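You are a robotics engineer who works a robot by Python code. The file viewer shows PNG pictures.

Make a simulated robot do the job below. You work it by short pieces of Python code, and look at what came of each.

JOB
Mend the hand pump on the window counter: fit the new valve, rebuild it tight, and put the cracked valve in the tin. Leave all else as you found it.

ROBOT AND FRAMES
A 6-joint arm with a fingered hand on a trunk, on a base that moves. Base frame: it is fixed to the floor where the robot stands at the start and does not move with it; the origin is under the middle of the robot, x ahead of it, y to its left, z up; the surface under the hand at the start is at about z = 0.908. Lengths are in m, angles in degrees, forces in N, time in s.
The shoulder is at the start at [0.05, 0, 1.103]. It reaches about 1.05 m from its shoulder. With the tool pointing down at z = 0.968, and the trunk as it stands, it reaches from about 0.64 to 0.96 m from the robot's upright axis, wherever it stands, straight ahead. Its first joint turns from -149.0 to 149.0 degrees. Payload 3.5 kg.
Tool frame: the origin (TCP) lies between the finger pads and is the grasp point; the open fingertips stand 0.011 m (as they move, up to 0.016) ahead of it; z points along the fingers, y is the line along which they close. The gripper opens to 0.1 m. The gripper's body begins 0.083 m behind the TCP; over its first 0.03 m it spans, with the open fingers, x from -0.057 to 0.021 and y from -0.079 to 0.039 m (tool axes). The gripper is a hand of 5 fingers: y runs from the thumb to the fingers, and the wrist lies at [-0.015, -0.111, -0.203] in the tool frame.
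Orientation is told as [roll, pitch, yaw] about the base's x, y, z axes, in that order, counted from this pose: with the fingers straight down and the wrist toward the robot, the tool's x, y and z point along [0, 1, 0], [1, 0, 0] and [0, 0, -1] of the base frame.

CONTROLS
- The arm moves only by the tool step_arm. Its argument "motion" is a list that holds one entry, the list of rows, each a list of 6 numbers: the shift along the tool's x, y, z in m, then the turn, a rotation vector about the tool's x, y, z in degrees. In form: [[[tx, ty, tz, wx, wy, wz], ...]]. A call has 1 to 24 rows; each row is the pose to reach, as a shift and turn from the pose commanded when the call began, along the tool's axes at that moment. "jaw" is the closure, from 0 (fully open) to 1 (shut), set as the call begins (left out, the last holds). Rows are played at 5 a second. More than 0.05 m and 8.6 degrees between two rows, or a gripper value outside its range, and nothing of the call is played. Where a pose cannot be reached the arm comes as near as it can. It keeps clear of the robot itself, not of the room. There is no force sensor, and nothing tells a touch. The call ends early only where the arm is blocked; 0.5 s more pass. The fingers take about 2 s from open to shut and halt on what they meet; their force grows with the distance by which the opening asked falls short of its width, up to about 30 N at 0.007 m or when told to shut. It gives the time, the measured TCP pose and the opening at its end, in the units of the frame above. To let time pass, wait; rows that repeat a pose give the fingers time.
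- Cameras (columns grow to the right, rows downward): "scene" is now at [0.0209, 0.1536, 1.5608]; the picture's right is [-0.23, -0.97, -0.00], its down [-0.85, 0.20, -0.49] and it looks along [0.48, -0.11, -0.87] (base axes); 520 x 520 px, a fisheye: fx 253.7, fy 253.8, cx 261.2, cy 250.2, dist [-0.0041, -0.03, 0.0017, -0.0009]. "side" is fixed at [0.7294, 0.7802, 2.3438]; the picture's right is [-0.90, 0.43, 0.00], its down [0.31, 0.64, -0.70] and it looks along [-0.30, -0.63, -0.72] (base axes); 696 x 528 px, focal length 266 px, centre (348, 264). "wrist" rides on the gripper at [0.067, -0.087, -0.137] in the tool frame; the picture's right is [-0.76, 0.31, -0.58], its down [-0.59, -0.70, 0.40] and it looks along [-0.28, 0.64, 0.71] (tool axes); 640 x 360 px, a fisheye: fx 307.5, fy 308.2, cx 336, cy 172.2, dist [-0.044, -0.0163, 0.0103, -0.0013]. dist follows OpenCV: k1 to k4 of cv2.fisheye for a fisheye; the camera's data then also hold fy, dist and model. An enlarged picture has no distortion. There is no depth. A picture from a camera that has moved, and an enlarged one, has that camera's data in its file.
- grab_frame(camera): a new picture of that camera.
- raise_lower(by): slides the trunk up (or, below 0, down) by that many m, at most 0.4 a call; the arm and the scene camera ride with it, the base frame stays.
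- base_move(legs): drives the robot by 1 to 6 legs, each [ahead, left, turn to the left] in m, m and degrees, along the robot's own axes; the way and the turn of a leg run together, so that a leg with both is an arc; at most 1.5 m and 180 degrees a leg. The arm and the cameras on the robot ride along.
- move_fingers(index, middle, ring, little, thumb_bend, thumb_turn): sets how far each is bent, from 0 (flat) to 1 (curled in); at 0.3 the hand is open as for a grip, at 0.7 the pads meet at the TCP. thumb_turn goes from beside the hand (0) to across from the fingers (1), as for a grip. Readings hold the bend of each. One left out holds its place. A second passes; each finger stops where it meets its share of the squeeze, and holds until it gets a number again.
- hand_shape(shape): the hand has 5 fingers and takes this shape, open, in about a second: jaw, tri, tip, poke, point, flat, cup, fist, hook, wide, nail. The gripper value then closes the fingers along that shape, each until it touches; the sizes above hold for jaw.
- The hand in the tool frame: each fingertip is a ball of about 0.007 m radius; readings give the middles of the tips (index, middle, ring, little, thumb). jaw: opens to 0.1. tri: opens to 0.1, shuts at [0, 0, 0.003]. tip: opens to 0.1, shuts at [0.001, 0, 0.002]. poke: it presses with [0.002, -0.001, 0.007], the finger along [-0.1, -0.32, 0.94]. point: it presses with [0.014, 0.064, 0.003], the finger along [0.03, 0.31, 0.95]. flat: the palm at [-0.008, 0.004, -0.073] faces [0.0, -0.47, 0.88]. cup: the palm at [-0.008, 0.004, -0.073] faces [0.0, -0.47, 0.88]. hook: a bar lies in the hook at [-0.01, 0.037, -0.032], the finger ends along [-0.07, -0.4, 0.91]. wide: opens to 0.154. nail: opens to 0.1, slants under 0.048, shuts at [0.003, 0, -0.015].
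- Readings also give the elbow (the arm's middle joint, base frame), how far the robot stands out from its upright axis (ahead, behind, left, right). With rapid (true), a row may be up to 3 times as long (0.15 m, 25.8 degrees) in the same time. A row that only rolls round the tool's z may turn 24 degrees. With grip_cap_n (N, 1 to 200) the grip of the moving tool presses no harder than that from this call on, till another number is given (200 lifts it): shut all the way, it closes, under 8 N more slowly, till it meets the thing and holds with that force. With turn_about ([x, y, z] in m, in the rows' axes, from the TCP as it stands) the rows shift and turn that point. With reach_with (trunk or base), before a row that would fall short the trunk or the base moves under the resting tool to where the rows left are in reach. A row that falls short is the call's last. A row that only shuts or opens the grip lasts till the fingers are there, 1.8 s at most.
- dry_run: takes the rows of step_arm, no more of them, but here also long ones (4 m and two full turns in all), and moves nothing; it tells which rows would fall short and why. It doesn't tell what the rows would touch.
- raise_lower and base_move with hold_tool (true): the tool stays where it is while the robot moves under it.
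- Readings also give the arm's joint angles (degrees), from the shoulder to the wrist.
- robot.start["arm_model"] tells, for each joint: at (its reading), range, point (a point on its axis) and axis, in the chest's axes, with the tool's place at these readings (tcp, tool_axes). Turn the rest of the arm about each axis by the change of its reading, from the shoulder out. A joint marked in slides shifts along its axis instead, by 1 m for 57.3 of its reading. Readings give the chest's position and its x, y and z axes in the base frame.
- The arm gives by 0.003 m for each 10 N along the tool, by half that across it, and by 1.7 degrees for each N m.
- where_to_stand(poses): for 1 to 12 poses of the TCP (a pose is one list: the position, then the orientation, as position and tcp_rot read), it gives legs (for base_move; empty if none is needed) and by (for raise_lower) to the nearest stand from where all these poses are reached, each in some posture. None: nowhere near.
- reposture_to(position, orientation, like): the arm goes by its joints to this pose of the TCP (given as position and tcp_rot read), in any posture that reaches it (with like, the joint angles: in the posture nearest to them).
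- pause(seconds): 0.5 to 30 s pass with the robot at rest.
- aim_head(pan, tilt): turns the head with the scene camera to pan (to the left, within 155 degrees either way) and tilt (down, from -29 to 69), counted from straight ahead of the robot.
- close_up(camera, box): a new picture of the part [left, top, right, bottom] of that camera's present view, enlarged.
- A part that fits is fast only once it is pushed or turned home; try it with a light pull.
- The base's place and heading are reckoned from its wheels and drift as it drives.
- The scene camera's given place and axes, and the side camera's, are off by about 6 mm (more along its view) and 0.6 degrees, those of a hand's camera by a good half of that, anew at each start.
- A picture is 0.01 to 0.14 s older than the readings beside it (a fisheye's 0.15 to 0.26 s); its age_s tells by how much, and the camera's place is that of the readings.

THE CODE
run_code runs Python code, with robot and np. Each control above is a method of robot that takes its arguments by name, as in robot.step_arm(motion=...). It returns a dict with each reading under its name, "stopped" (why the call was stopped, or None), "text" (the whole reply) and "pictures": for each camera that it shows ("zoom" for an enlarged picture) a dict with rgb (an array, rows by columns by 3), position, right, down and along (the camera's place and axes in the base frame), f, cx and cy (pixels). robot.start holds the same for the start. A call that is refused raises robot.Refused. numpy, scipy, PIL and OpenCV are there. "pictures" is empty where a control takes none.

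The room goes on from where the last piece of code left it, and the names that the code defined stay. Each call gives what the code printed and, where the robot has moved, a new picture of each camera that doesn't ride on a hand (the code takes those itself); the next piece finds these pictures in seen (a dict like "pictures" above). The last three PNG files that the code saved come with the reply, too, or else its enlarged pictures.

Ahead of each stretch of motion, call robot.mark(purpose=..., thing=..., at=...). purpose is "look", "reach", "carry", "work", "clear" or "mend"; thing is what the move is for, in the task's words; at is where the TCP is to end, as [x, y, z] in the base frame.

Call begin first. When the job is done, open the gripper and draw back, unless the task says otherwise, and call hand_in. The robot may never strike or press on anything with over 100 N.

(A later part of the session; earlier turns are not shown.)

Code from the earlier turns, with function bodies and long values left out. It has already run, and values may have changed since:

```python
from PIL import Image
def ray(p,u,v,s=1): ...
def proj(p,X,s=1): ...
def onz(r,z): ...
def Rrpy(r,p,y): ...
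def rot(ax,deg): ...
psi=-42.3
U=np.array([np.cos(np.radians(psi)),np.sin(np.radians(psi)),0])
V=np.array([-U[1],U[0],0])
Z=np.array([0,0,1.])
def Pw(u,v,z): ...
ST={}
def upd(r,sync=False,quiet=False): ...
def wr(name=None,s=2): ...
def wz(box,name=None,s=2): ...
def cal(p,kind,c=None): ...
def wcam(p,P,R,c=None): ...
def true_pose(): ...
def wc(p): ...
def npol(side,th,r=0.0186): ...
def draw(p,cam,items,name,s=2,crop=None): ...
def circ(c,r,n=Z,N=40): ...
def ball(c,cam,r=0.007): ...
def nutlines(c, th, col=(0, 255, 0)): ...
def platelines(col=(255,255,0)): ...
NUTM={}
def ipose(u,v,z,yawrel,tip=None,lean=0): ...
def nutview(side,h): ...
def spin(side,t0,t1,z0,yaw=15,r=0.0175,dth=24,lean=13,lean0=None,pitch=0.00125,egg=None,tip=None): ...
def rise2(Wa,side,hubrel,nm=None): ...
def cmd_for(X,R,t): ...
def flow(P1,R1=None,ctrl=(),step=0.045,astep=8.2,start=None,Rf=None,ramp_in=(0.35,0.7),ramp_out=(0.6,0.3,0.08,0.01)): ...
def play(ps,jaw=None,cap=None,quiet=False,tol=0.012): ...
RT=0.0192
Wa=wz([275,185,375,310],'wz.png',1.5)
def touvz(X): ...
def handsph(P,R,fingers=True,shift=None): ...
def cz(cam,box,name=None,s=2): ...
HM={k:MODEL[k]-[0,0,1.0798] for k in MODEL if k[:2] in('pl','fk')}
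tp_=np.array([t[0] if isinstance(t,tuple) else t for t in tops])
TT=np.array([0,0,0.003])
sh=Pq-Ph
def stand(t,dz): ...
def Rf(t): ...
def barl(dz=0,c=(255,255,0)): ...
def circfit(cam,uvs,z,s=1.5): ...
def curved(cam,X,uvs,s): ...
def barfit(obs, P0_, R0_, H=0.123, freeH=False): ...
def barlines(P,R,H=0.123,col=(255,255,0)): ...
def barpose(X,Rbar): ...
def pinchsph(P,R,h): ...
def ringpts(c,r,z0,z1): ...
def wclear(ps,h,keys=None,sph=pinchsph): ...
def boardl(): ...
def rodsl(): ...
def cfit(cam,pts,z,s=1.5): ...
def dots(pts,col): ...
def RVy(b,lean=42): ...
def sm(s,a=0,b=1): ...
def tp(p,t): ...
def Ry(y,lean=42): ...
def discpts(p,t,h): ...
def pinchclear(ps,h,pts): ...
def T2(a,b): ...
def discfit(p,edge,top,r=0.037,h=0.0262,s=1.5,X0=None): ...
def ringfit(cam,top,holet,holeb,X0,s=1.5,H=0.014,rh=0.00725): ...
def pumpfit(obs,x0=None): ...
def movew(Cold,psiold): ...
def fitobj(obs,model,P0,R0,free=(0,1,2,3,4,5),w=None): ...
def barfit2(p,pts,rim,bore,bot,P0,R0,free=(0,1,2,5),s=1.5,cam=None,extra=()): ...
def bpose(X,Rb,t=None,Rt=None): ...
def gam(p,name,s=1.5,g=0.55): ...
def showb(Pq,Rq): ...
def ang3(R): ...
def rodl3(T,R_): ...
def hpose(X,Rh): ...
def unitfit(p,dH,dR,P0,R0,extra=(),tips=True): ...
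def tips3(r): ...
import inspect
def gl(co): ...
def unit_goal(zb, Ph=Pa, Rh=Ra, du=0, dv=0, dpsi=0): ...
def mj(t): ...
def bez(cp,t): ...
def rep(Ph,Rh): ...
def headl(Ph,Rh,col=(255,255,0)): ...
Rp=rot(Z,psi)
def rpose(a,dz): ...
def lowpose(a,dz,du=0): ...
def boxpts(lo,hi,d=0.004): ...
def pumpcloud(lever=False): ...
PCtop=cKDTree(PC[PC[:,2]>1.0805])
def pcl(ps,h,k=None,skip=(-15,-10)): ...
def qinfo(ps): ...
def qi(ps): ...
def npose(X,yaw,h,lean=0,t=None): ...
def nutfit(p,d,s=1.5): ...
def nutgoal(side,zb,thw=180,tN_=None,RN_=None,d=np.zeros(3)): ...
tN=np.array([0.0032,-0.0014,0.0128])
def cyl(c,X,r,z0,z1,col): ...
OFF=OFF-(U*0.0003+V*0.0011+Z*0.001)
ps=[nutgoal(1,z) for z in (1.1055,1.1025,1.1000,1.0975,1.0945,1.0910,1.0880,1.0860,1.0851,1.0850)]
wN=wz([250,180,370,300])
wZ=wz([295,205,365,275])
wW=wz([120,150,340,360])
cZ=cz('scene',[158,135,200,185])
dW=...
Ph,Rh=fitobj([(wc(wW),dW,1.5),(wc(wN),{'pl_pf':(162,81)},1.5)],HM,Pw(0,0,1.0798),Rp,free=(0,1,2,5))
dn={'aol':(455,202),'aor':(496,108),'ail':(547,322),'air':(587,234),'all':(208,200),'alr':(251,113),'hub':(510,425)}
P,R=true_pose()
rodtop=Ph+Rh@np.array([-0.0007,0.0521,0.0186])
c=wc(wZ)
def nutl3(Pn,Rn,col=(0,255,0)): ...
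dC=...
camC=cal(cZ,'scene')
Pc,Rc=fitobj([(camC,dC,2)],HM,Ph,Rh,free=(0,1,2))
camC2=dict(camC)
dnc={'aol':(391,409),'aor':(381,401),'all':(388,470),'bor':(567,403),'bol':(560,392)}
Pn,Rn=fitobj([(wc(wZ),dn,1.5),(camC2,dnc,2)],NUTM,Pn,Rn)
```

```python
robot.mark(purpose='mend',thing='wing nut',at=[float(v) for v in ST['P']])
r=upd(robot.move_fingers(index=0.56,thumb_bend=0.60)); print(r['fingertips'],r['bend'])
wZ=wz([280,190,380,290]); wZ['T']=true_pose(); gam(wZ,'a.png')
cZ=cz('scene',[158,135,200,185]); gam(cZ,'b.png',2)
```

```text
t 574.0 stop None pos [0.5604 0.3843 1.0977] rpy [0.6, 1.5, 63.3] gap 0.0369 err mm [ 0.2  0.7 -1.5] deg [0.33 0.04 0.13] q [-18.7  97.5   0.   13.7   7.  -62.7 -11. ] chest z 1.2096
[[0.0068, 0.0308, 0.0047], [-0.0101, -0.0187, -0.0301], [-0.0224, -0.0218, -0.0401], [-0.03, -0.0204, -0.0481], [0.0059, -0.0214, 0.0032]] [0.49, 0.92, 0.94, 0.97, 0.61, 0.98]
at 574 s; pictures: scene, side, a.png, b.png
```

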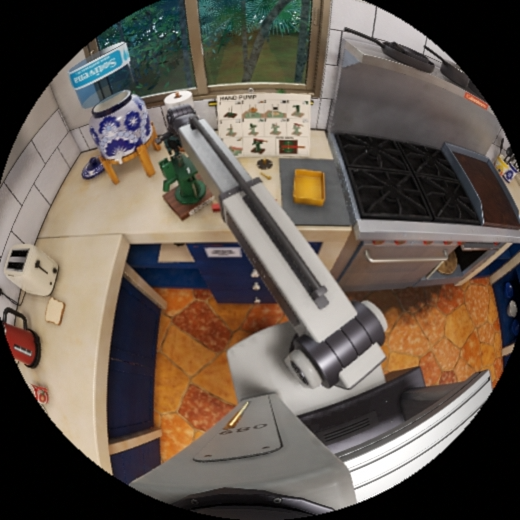

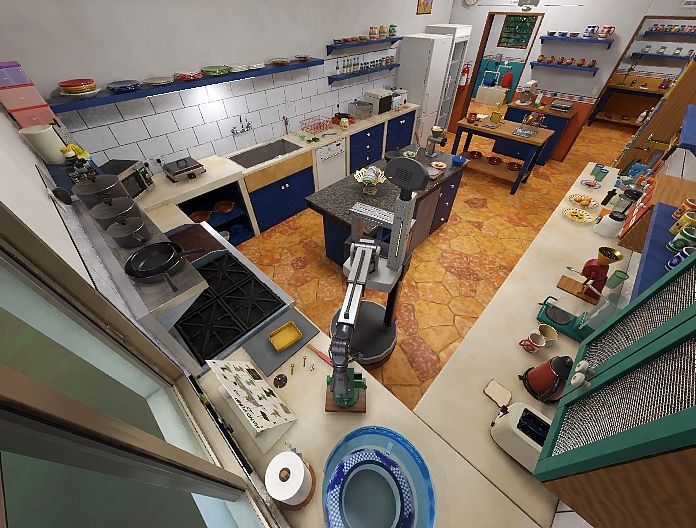

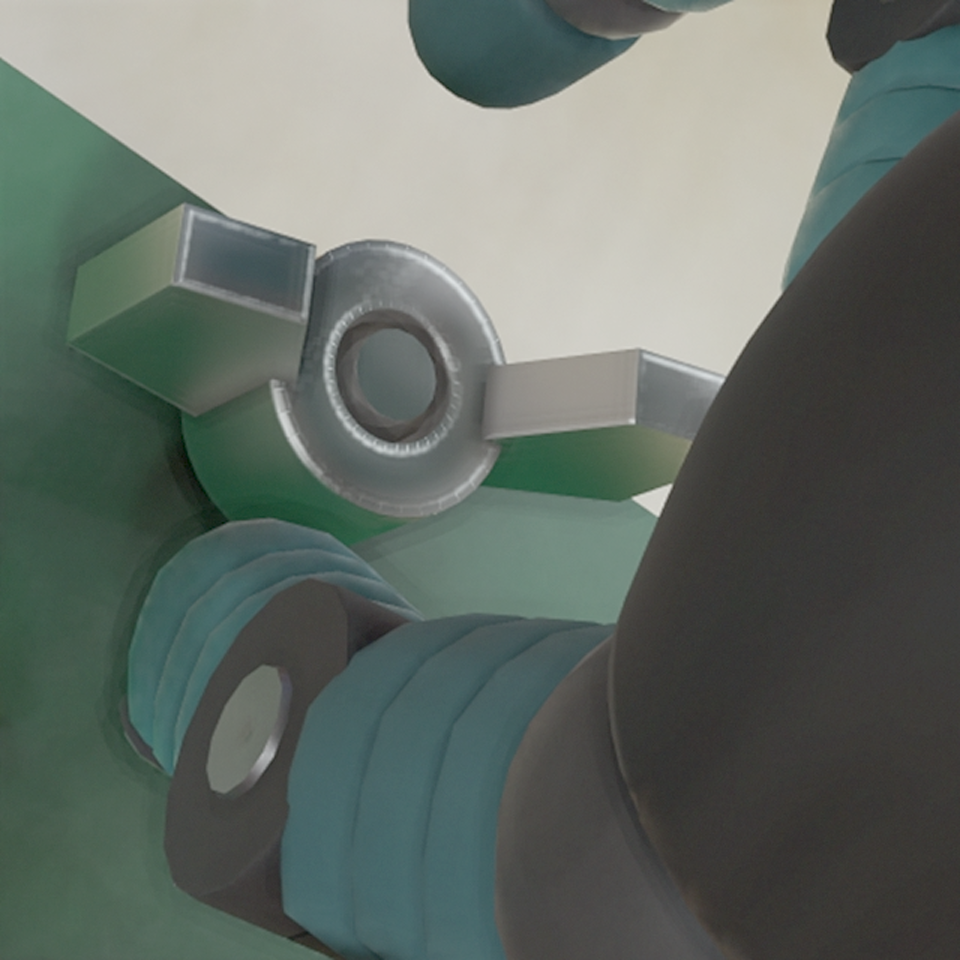

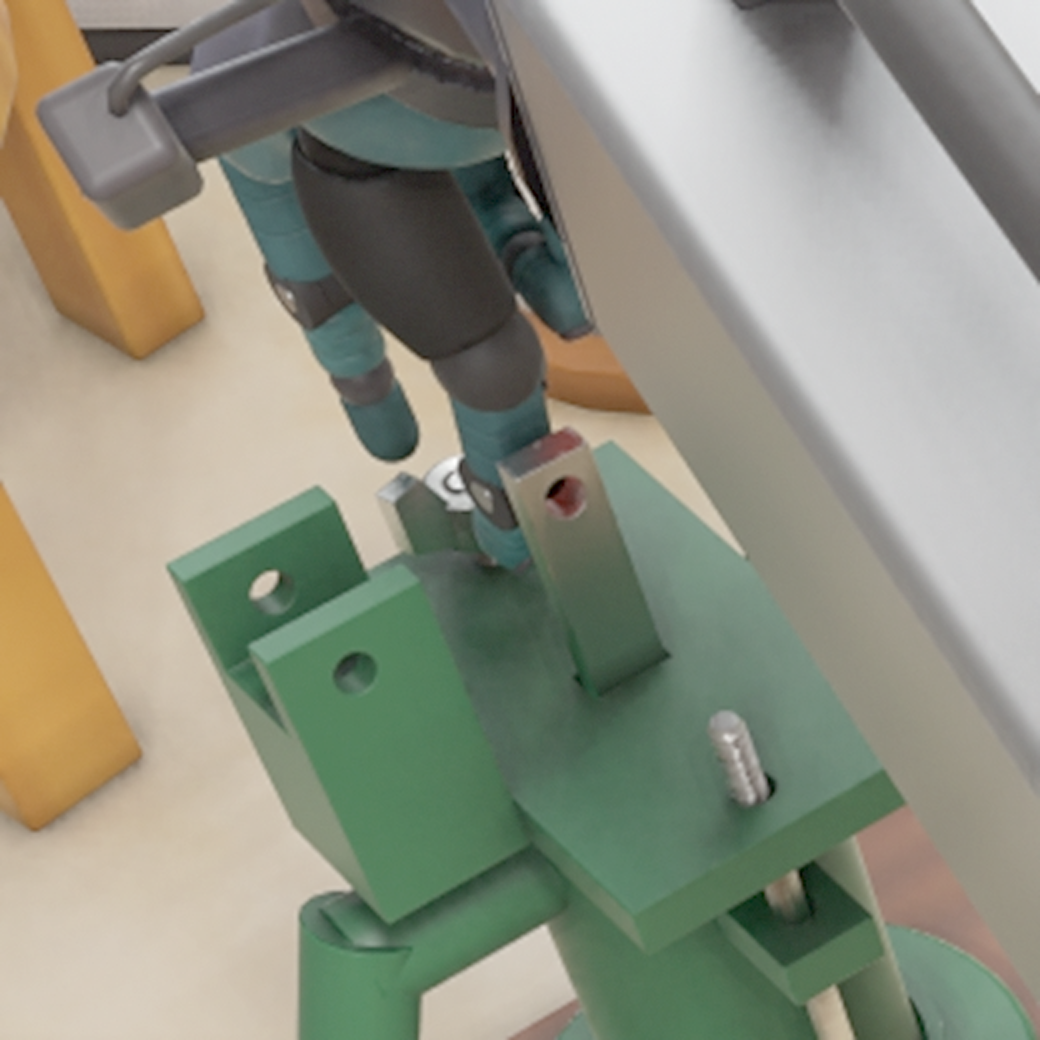

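```python
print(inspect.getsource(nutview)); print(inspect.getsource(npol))
Wa,c=nutview(1,0.018); sh=rise2(Wa,1,-0.0006)
OFF=OFF-np.r_[sh[:2],0]*0.8; print(OFF)
TT=np.array([0.0059,-0.0214,0.0032]); RT=0.0185
def tp_(t,z,r=None,Y=90): return ipose(*npol(1,t,RT if r is None else r),z,Y,tip=TT,lean=0)
ps=[tp_(268,1.0975,0.0205),tp_(262,1.1015,0.0195),tp_(248,1.1033)]+spin(1,248,-90,1.1033,yaw=90,r=RT,dth=22,lean=0,tip=TT)
ps=ps+[ps[-1]]
print(len(ps),qi(ps),pcl(ps,0.022))
robot.mark(purpose='work',thing='far wing nut',at=[float(v) for v in ps[-1][0]])
r=play(ps); print(r['fingertips'],r['bend'])
Wa,c=nutview(1,0.017); sh=rise2(Wa,1,-0.0017,'a.png')
wZ=wz([280,190,380,290]); wZ['T']=true_pose(); gam(wZ,'b.png')
```

```text
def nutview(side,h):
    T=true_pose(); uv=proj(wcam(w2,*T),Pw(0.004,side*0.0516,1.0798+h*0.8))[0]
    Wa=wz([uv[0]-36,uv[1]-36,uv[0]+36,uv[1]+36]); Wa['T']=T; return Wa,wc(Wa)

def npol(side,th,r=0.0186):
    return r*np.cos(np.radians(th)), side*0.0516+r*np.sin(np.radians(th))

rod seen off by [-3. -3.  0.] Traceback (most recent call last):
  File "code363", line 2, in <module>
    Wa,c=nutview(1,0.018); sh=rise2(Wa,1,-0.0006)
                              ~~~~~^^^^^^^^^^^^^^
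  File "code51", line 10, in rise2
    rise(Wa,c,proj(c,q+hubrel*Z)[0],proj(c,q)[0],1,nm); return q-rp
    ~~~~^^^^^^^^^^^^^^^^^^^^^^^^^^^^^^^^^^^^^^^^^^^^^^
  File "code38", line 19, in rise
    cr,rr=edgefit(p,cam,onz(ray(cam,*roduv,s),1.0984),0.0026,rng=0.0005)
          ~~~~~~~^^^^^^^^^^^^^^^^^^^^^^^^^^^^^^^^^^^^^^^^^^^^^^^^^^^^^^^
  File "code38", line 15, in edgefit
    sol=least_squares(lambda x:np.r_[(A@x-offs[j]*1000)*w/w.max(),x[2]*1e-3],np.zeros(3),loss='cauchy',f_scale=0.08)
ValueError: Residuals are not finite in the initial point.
at 574 s; pictures: 1091_zoom.png
```

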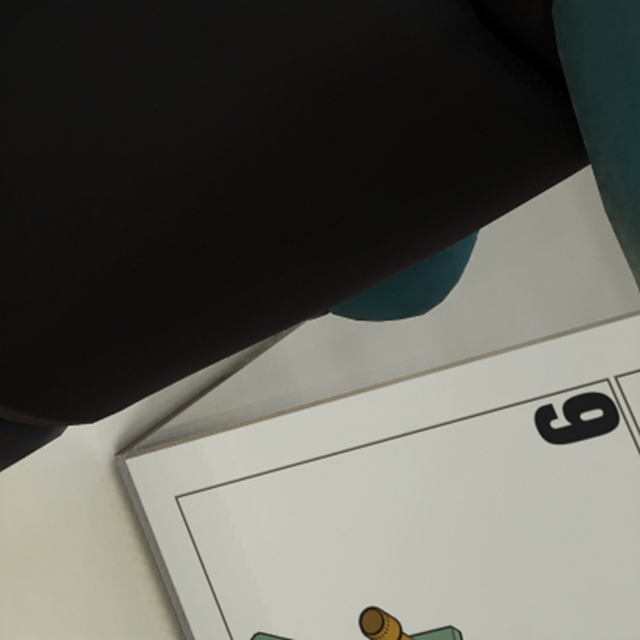

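```python
WFULL=wr()
def nutview(side,h):
    T=true_pose(); uv=proj(wcam(WFULL,*T),Pw(0.004,side*0.0516,1.0798+h*0.8))[0]
    Wa=wz([uv[0]-36,uv[1]-36,uv[0]+36,uv[1]+36]); Wa['T']=T; return Wa,wc(Wa)
Wa,c=nutview(1,0.018); sh=rise2(Wa,1,-0.0006,'a.png')
```

```text
rod seen off by [-2.4  0.4  0. ] hub rel rod, off-axis (np.float64(-0.55), 0.0) radii 2.95 8.95
at 574 s; pictures: a.png
```

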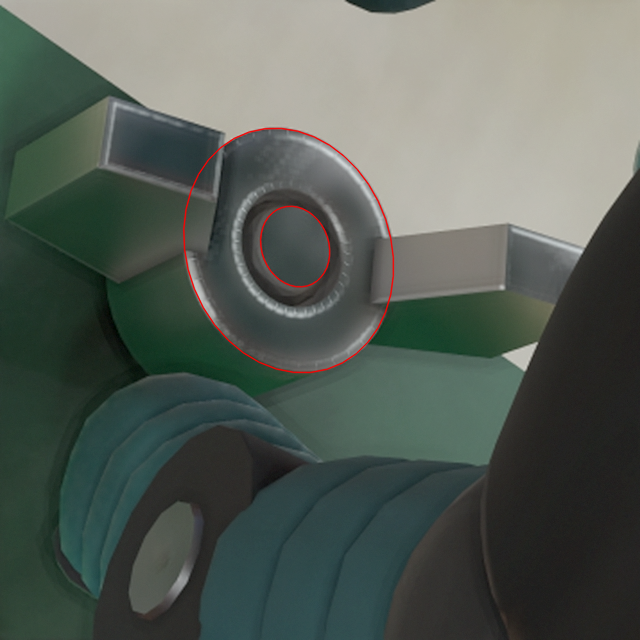

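```python
OFF=OFF-np.r_[sh[:2],0]*0.8; print(OFF)
TT=np.array([0.0059,-0.0214,0.0032]); RT=0.0185
def tp_(t,z,r=None,Y=90): return ipose(*npol(1,t,RT if r is None else r),z,Y,tip=TT,lean=0)
ps=[tp_(272,1.0975,0.0205),tp_(264,1.1015,0.0195),tp_(248,1.1033)]+spin(1,248,-90,1.1033,yaw=90,r=RT,dth=22,lean=0,tip=TT)
ps=ps+[ps[-1]]
print(len(ps),qi(ps),pcl(ps,0.022))
robot.mark(purpose='work',thing='far wing nut',at=[float(v) for v in ps[-1][0]])
r=play(ps); print(r['fingertips'],r['bend'])
Wa,c=nutview(1,0.017); sh=rise2(Wa,1,-0.0017,'a.png')
wZ=wz([280,190,380,290]); wZ['T']=true_pose(); gam(wZ,'b.png')
```

```text
[ 0.0011  0.0015 -0.0015]
20 ok q4 16 j6 -61 j7 -12..-8 (6, 0, -9)
t 578.2 stop None pos [0.5642 0.3858 1.1046] rpy [-0.2, 0.2, 63.4] gap 0.0245 err mm [ 2.7  1.2 -2.2] deg [-0.27 -0.09  0.3 ] q [-18.7  98.    0.   13.6   6.6 -61.7 -11.2] chest z 1.2096
[[0.0069, 0.0324, 0.0055], [-0.0093, -0.0178, -0.0315], [-0.0224, -0.0218, -0.0401], [-0.03, -0.0204, -0.0481], [0.0045, -0.0064, -0.0028]] [0.48, 0.92, 0.94, 0.97, 0.62, 1.0]
rod seen off by [-3.  -0.6  0. ] hub rel rod, off-axis (np.float64(-2.49), 0.29) radii 2.51 9.03
at 578 s; pictures: scene, side, a.png, b.png
```

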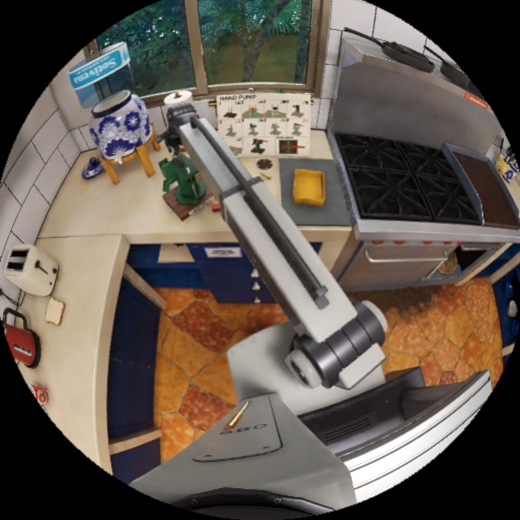

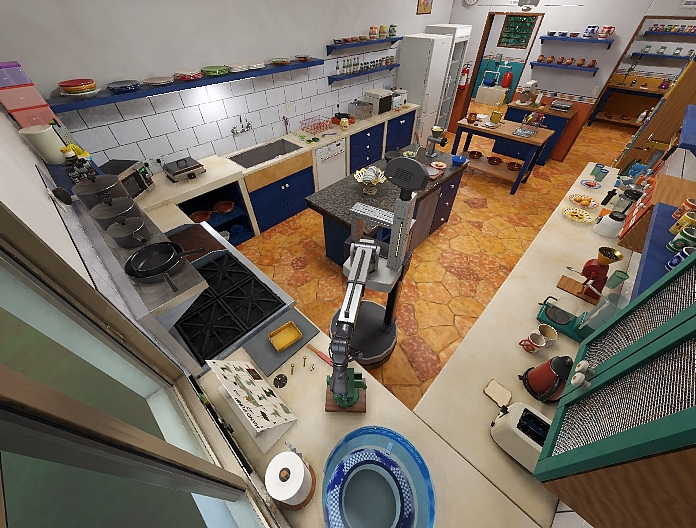

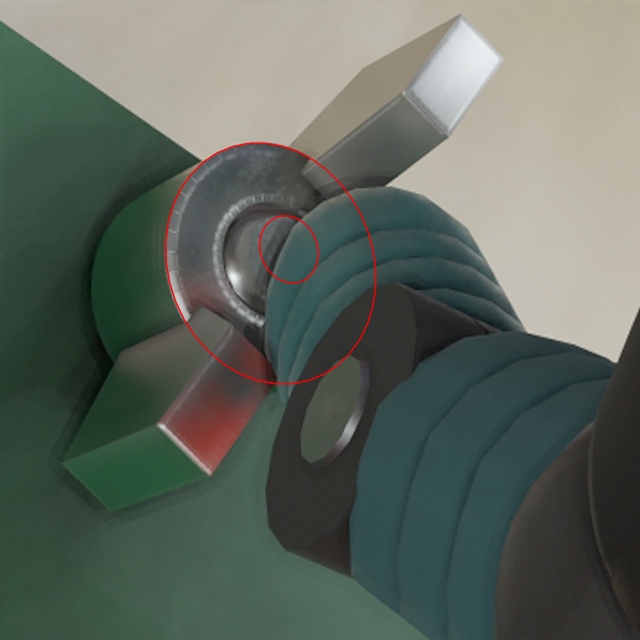

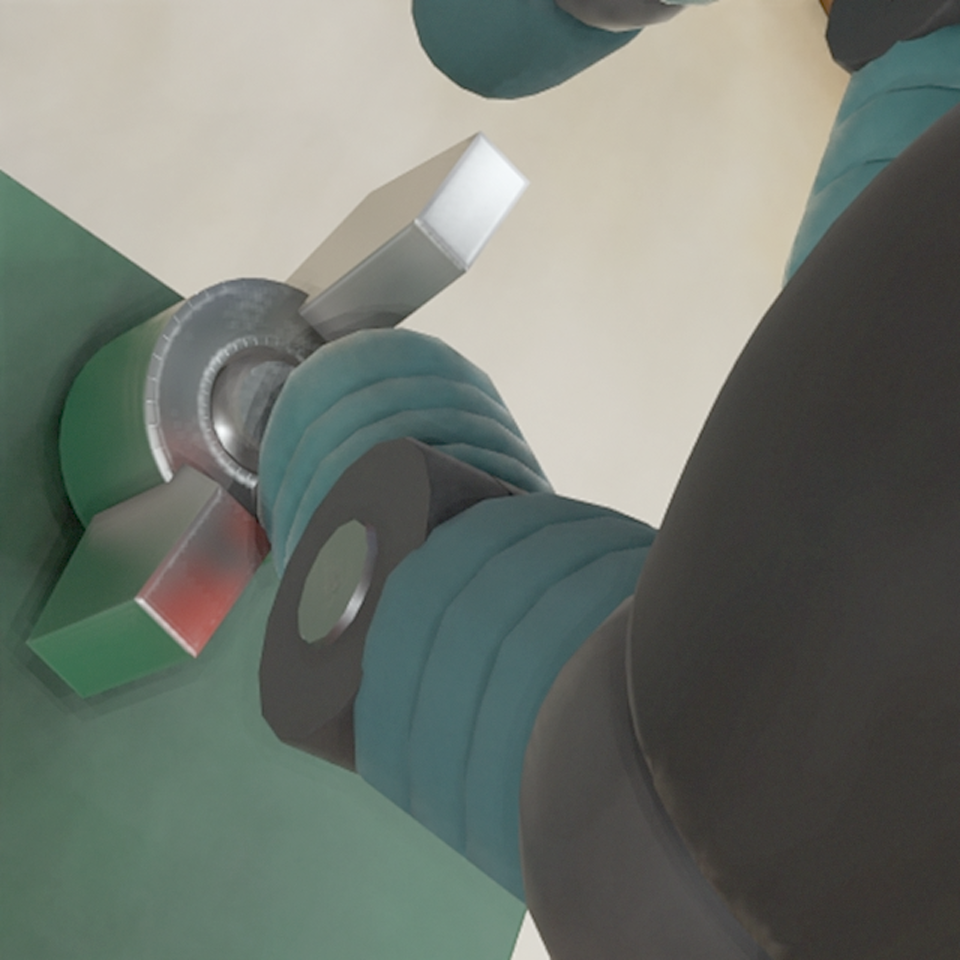

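```python
sB=cz('side',[322,356,382,416]); draw(sB,cal(sB,'side'),headl(Pw(0,0,1.0798),Rp)+rodsl()+boardl(),'a.png',1.5)
def sph2(P,R,hi,ht):
    X,r=handsph(P,R,False)
    S=[([0.0063,hi,0.003],0.007),([0.006,hi+0.004,-0.014],0.008),([0.006,0.012+hi*0.92,-0.036],0.011),([0.006,0.02+hi*0.46,-0.055],0.011),([0.006,0.028,-0.075],0.012),
       ([0.0055,-ht,0.003],0.0078),([0.005,-(0.012+0.92*ht),-0.02],0.011),([0.003,-(0.025+0.55*ht),-0.05],0.013),
       ([-0.01,-0.0187,-0.030],0.007),([-0.0224,-0.022,-0.04],0.007),([-0.03,-0.02,-0.048],0.007),([-0.011,0.02,-0.035],0.011),([-0.027,0.018,-0.04],0.011),([-0.042,0.012,-0.05],0.011),([-0.045,0.02,-0.08],0.013),([-0.01,0.0,-0.027],0.008)]
    return np.r_[X,[P+R@np.array(s[0]) for s in S]],np.r_[r,[s[1] for s in S]]
def pcl2(ps,hi,ht,k=None):
    k=k or PCtop; best=(1,0,0)
    for j,(P,R) in enumerate(ps):
        X,r_=sph2(P+OFF,R,hi,ht); d=k.query(X)[0]-r_
        if d.min()<best[0]: best=(d.min(),j,int(d.argmin())-len(X)+16)
    return round(best[0]*1000),best[1],best[2]
TI=np.array([0.0065,0.0317,0.004])
def ip2(side,t,r_,z,Y,lean=0,roll=0,tip=None):
    R=Rrpy(0,0,psi+Y)@rot([0,1,0],lean)@rot([1,0,0],roll); return cmd_for(Pw(*npol(side,t,r_),z),R,TI if tip is None else tip)
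for Y in (125,132,140,150,160):
    for L,ro in ((0,0),(-10,0),(0,10),(-10,10),(-15,15)):
        ps=[ip2(1,t,0.018,1.0985,Y,L,ro) for t in range(0,360,30)]
        print(Y,L,ro,pcl2(ps,0.0317,0.022),qi(ps),round((ps[0][1]@np.array([0,-0.053,0]))[2]*1000))
```

```text
125 0 0 (-1, 6, 5) ok q4 16 j6 -74 j7 -54..-51 0
125 -10 0 (-3, 6, 6) ok q4 14 j6 -67 j7 -56..-53 0
125 0 10 (-3, 6, 6) ok q4 17 j6 -81 j7 -49..-47 9
125 -10 10 (-7, 6, 6) ok q4 16 j6 -74 j7 -50..-48 9
125 -15 15 (-8, 6, 6) ok q4 16 j6 -74 j7 -48..-45 13
132 0 0 (4, 7, 5) ok q4 16 j6 -78 j7 -60..-58 0
132 -10 0 (3, 6, 6) ok q4 15 j6 -71 j7 -64..-61 0
132 0 10 (4, 6, 6) ok q4 18 j6 -83 j7 -56..-54 9
132 -10 10 (-2, 6, 6) ok q4 16 j6 -76 j7 -58..-55 9
132 -15 15 (-6, 6, 6) ok q4 16 j6 -75 j7 -56..-53 13
140 0 0 (0, 0, 6) ok q4 18 j6 -83 j7 -67..-65 0
140 -10 0 (2, 0, 6) ok q4 16 j6 -75 j7 -72..-69 0
140 0 10 (10, 7, 5) ok q4 19 j6 -87 j7 -64..-61 9
140 -10 10 (6, 6, 6) ok q4 17 j6 -78 j7 -66..-64 9
140 -15 15 (1, 6, 6) ok q4 16 j6 -76 j7 -65..-62 13
150 0 0 (-2, 11, 6) ok q4 19 j6 -88 j7 -76..-74 0
150 -10 0 (-1, 11, 6) ok q4 17 j6 -80 j7 -81..-79 0
150 0 10 (7, 11, 5) BAD q4 20 j6 -91 j7 -73..-71 9
150 -10 10 (8, 11, 5) ok q4 18 j6 -82 j7 -76..-74 9
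150 -15 15 (9, 7, 6) ok q4 17 j6 -79 j7 -76..-73 13
160 0 0 (0, 10, 6) BAD q4 20 j6 -94 j7 -84..-82 0
160 -10 0 (-1, 11, 6) ok q4 18 j6 -86 j7 -90..-88 0
160 0 10 (9, 11, 5) BAD q4 21 j6 -95 j7 -82..-80 9
160 -10 10 (9, 11, 5) ok q4 18 j6 -86 j7 -86..-84 9
160 -15 15 (7, 8, 2) ok q4 17 j6 -82 j7 -86..-83 13
at 578 s; pictures: a.png
```

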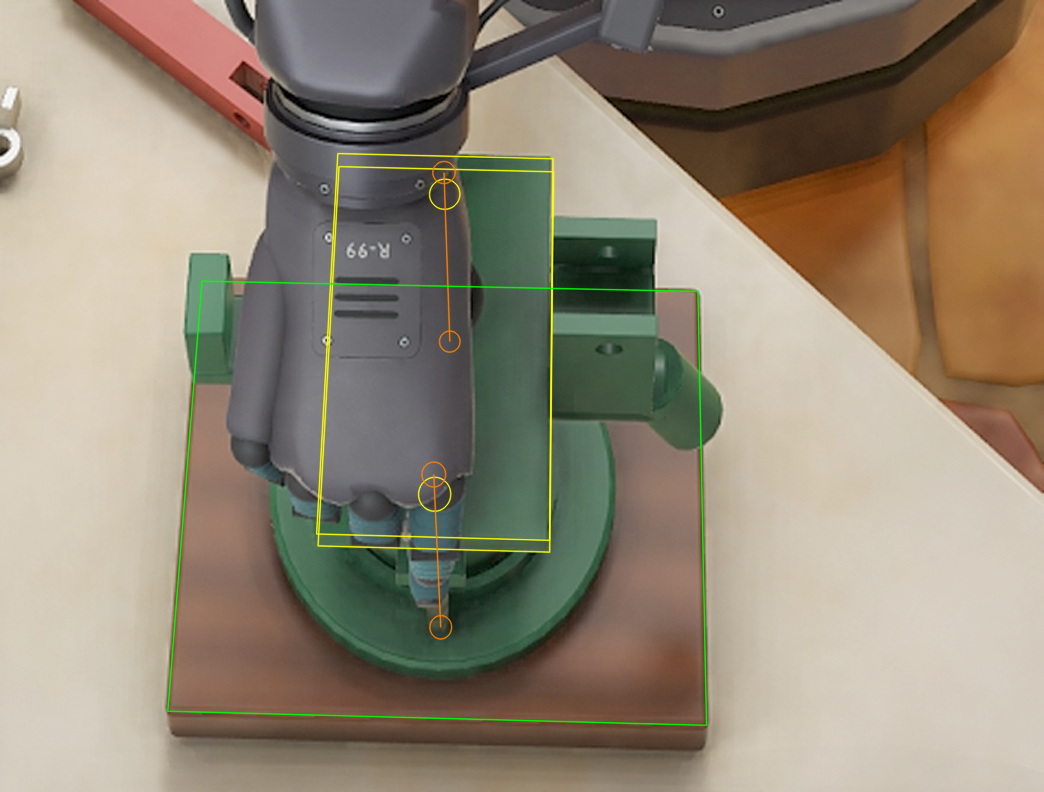

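```python
A,RA=ST['P'].copy(),ST['R'].copy()
YF,LF,RF=136,0,3
g=ip2(1,136,0.018,1.119,YF,LF,RF)
up=[(A+V*0.003+Z*0.003,RA),(A+V*0.007+Z*0.009,RA),(A+V*0.008+Z*0.016,RA)]
ps=up+flow(g[0],g[1],ctrl=[up[-1][0]+Z*0.006],start=up[-1],ramp_in=(0.6,),ramp_out=(0.6,0.25,0.03))
print(len(ps),qi(ps),pcl2(ps,0.0317,0.022))
robot.mark(purpose='mend',thing='far wing nut',at=[float(v) for v in g[0]])
r=play(ps); print(r['fingertips'],r['bend'])
r=upd(robot.move_fingers(index=0.5,thumb_bend=0.6,thumb_turn=0.955)); print(r['fingertips'],r['bend'])
Wa,c=nutview(1,0.017); sh=rise2(Wa,1,-0.0016,'a.png')
wW=wz([150,150,370,360]); wW['T']=true_pose(); draw(wW,wc(wW),nutlines(Pw(0,0.0516,1.0838),psi+80)+platelines(),'b.png',1.5)
```

```text
12 ok q4 17 j6 -82 j7 -60..-10 (11, 0, 6)
t 580.8 stop None pos [0.5656 0.3757 1.1241] rpy [-0.2, 2.8, 109.5] gap 0.0271 err mm [ 0.1  1.6 -2.2] deg [ 0.25 -0.12  0.41] q [-13.8  99.1   0.   17.1  29.7 -82.  -60.8] chest z 1.2096
[[0.0069, 0.0324, 0.0055], [-0.01, -0.0183, -0.0298], [-0.0224, -0.0218, -0.0401], [-0.03, -0.0204, -0.0481], [0.0024, -0.0097, 0.0001]] [0.48, 0.92, 0.94, 0.97, 0.62, 1.0]
t 581.6 stop None pos [0.5657 0.3756 1.124 ] rpy [-0.2, 2.9, 109.4] gap 0.0445 err mm [ 0.2  1.5 -2.3] deg [ 0.16 -0.16  0.31] q [-13.7  99.1   0.   17.1  29.7 -82.  -60.7] chest z 1.2096
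[[0.0059, 0.0387, 0.0042], [-0.01, -0.0183, -0.0298], [-0.0224, -0.0218, -0.0401], [-0.03, -0.0204, -0.0481], [0.0063, -0.021, 0.0034]] [0.44, 0.92, 0.94, 0.97, 0.6, 0.98]
rod seen off by [ 1.2 -0.2  0. ] hub rel rod, off-axis (np.float64(-1.49), 0.02) radii 2.96 8.97
at 582 s; pictures: scene, side, a.png, b.png
```

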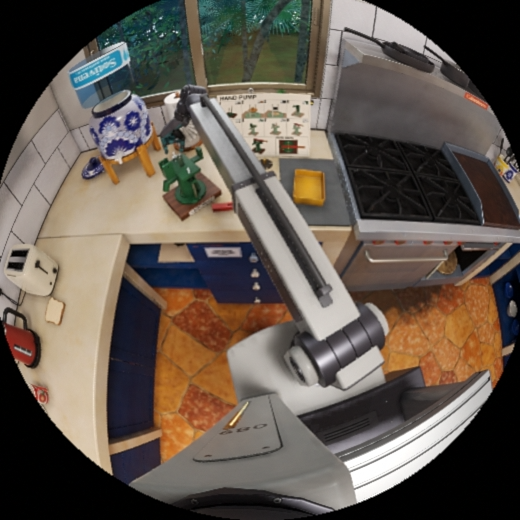

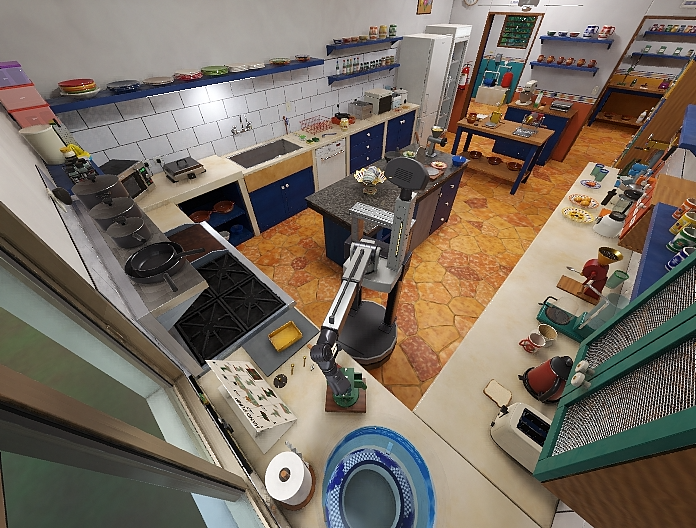

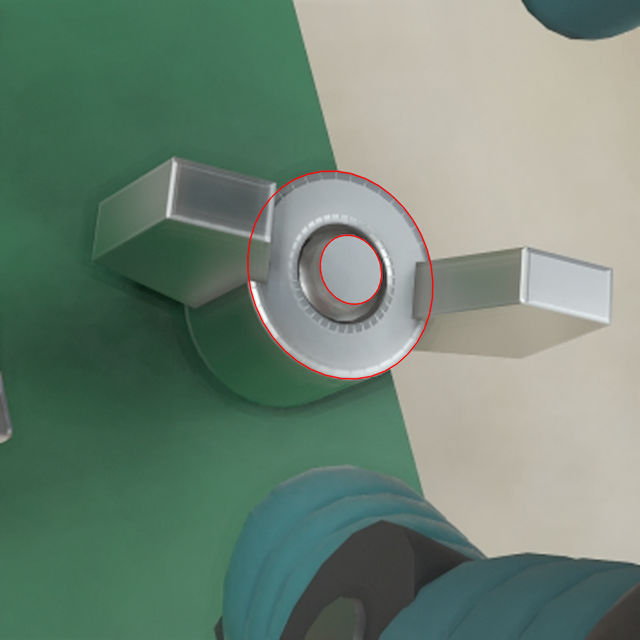

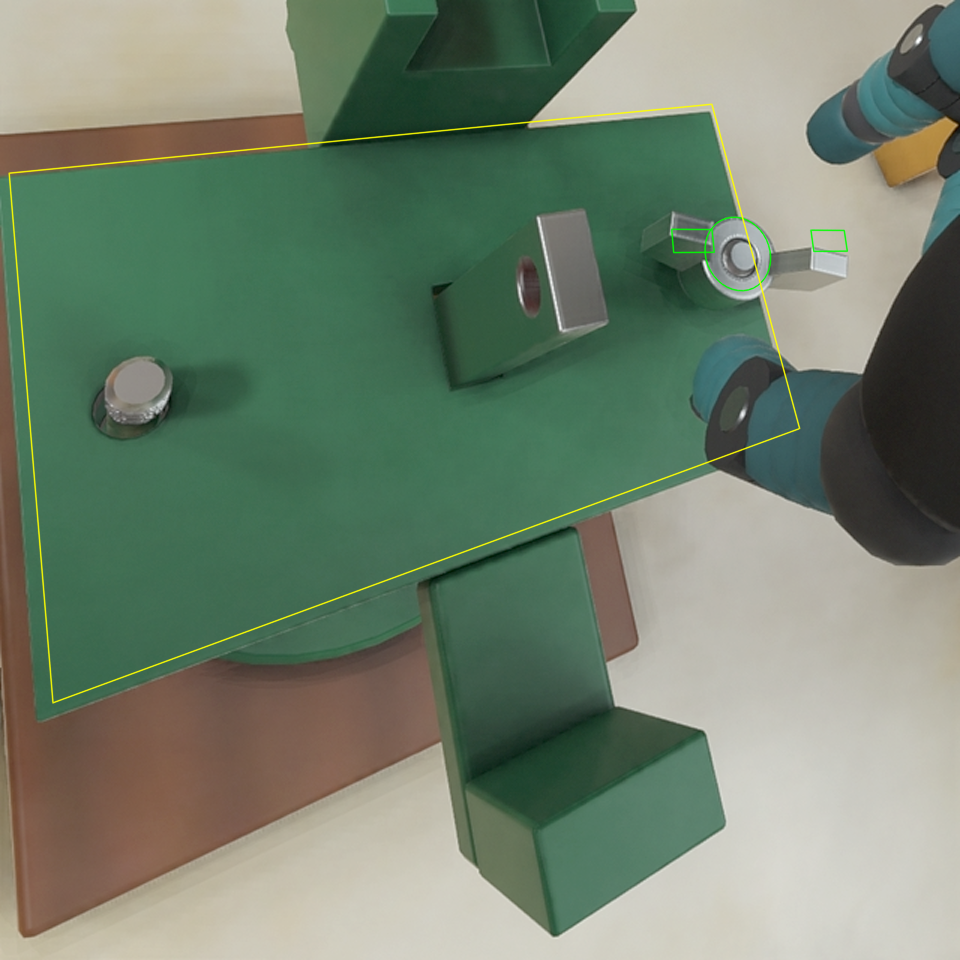

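```python
OFF=OFF-np.r_[sh[:2],0]*0.8; print(OFF)
r=upd(robot.move_fingers(index=0.53)); print(r['fingertips'],r['bend'])
TI=np.array(r['fingertips'][0]); print(TI)
def circle(side,t0,t1,z0,Y,L=0,ro=0,r_=0.018,dth=22.5):
    n=int(np.ceil(abs(t1-t0)/dth-1e-6)); return [ip2(side,t0+(t1-t0)*i/n,r_,z0+0.00125*(t1-t0)*i/n/360,Y,L,ro) for i in range(1,n+1)]
z=1.0983+0.0039+0.0005
ps=[ip2(1,134,0.0185,1.114,YF,LF,RF),ip2(1,130,0.0185,1.107,YF,LF,RF),ip2(1,120,0.018,z,YF,LF,RF)]+circle(1,120,-224,z,YF,LF,RF)
ps+=[ps[-1]]
print(len(ps),qi(ps),pcl2(ps,TI[1],0.021),pcl2(circle(1,0,-360,1.0985,YF,LF,RF),TI[1],0.021))
```

```text
[ 0.0003  0.0021 -0.0015]
t 582.5 stop None pos [0.5657 0.3756 1.124 ] rpy [-0.2, 2.9, 109.4] gap 0.035 err mm [ 0.2  1.5 -2.3] deg [ 0.16 -0.16  0.31] q [-13.7  99.1   0.   17.1  29.7 -82.  -60.7] chest z 1.2096
[[0.0062, 0.0289, 0.0036], [-0.01, -0.0183, -0.0298], [-0.0224, -0.0218, -0.0401], [-0.03, -0.0204, -0.0481], [0.0063, -0.021, 0.0034]] [0.52, 0.92, 0.94, 0.97, 0.6, 0.98]
[0.0062 0.0289 0.0036]
20 ok q4 18 j6 -82 j7 -62..-60 (5, 15, 5) (5, 6, 5)
at 583 s; pictures: scene, side
```

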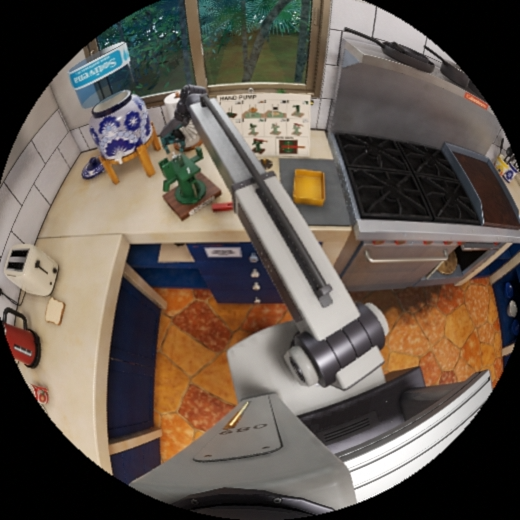

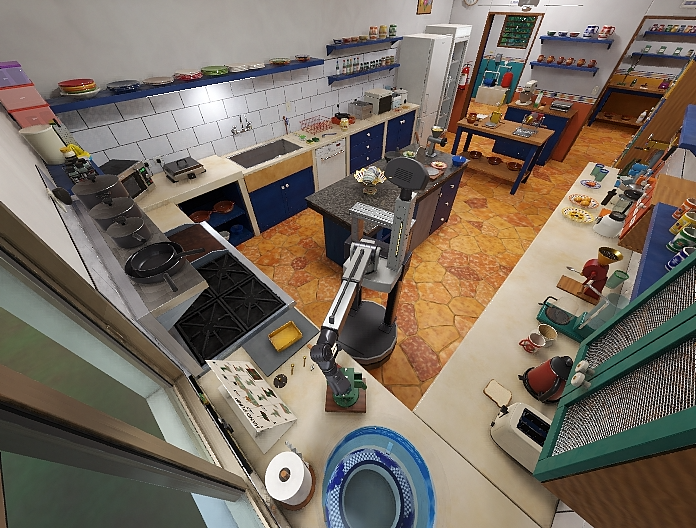

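```python
YF,LF,RF=140,-4,3
ps=[ip2(1,134,0.0185,1.114,137.5,-1.5,RF),ip2(1,130,0.0185,1.107,139,-3,RF),ip2(1,120,0.018,z,YF,LF,RF)]+circle(1,120,-220,z,YF,LF,RF)
ps+=[ps[-1]]
print(len(ps),qi(ps),pcl2(ps,TI[1],0.021),pcl2(circle(1,0,-360,1.0985,YF,LF,RF),TI[1],0.021))
robot.mark(purpose='work',thing='far wing nut',at=[float(v) for v in ps[-1][0]])
r=play(ps); print(r['fingertips'],r['bend'])
Wa,c=nutview(1,0.016); sh=rise2(Wa,1,-0.0026,'a.png')
wW=wz([250,160,400,310]); wW['T']=true_pose(); draw(wW,wc(wW),nutlines(Pw(0,0.0516,1.0827),psi+107)+platelines(),'b.png',1.5)
```

```text
20 ok q4 17 j6 -81 j7 -68..-62 (8, 15, 5) (5, 15, 6)
t 586.9 stop None pos [0.5641 0.3761 1.1076] rpy [-3.5, 3.2, 113.3] gap 0.0254 err mm [-1.2 -0.4 -1.1] deg [-0.39  0.38  0.38] q [-14.2  98.    0.   16.7  29.2 -80.4 -66. ] chest z 1.2092
[[0.0052, 0.0189, 0.0037], [-0.01, -0.0183, -0.0298], [-0.0224, -0.0218, -0.0401], [-0.03, -0.0204, -0.0481], [0.0063, -0.021, 0.0034]] [0.62, 0.92, 0.94, 0.97, 0.6, 0.98]
rod seen off by [1.6 2.6 0. ] hub rel rod, off-axis (np.float64(-2.88), 0.07) radii 2.94 8.81
at 587 s; pictures: scene, side, a.png, b.png
```

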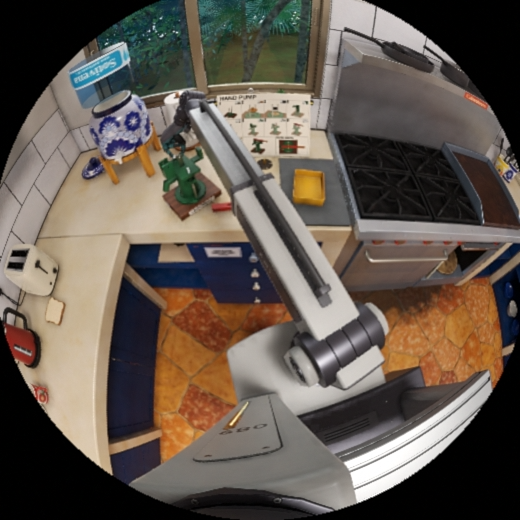

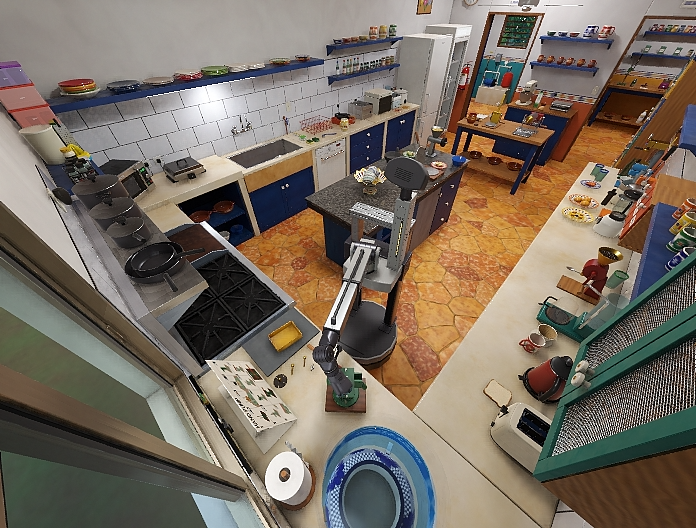

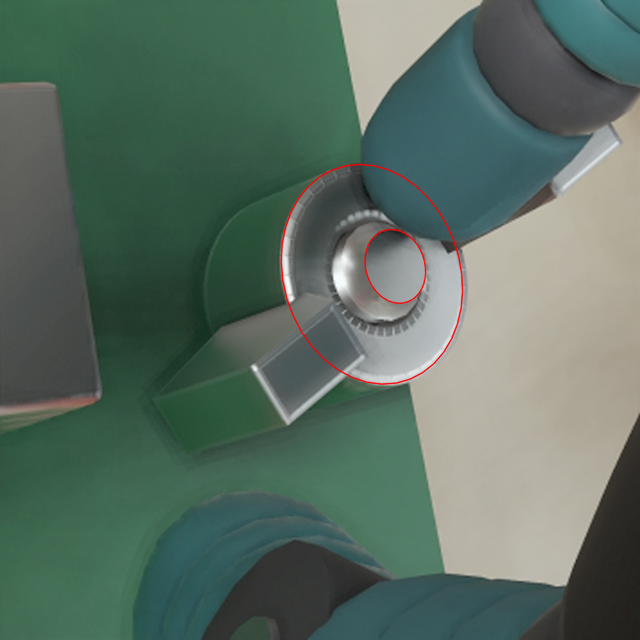

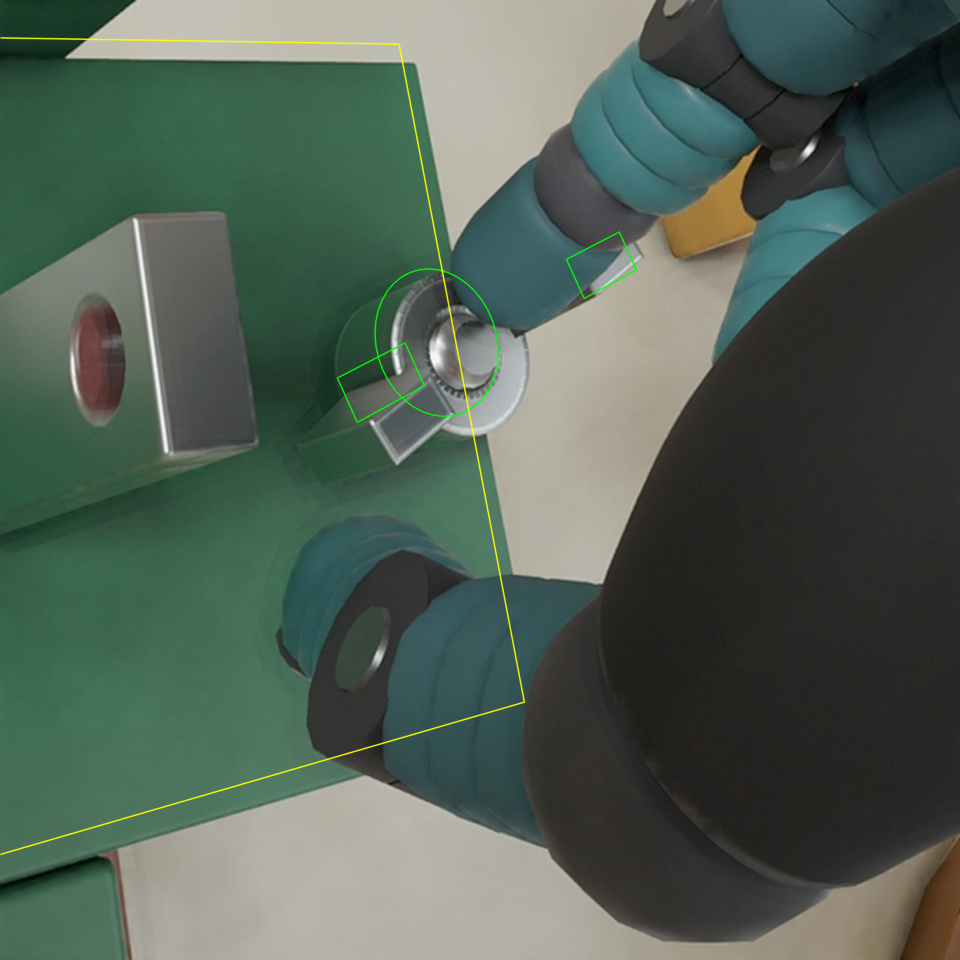

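```python
OFF=OFF-np.r_[sh[:2],0]*0.5; print(OFF)
r=upd(robot.move_fingers(index=0.52)); print(r['fingertips'],r['bend'])
TI=np.array(r['fingertips'][0])
Wa,c=nutview(1,0.016); sh=rise2(Wa,1,-0.0026,'a.png')
wW=wz([250,160,400,310]); wW['T']=true_pose(); draw(wW,wc(wW),nutlines(Pw(0,0.0516,1.0827),psi+107)+platelines(),'b.png',1.5)
```

```text
[-0.001   0.0013 -0.0015]
t 588.3 stop None pos [0.5646 0.3788 1.1089] rpy [-3.5, 3.1, 113.2] gap 0.0393 err mm [-0.7  2.3  0.2] deg [-0.3   0.42  0.28] q [-14.2  98.    0.   16.8  29.2 -80.1 -65.9] chest z 1.209
[[0.0066, 0.033, 0.0033], [-0.01, -0.0183, -0.0298], [-0.0224, -0.0218, -0.0401], [-0.03, -0.0204, -0.0481], [0.0063, -0.021, 0.0034]] [0.5, 0.92, 0.94, 0.97, 0.6, 0.98]
rod seen off by [-0.2 -1.4  0. ] hub rel rod, off-axis (np.float64(-2.69), 0.07) radii 2.96 8.96
at 588 s; pictures: scene, side, a.png, b.png
```

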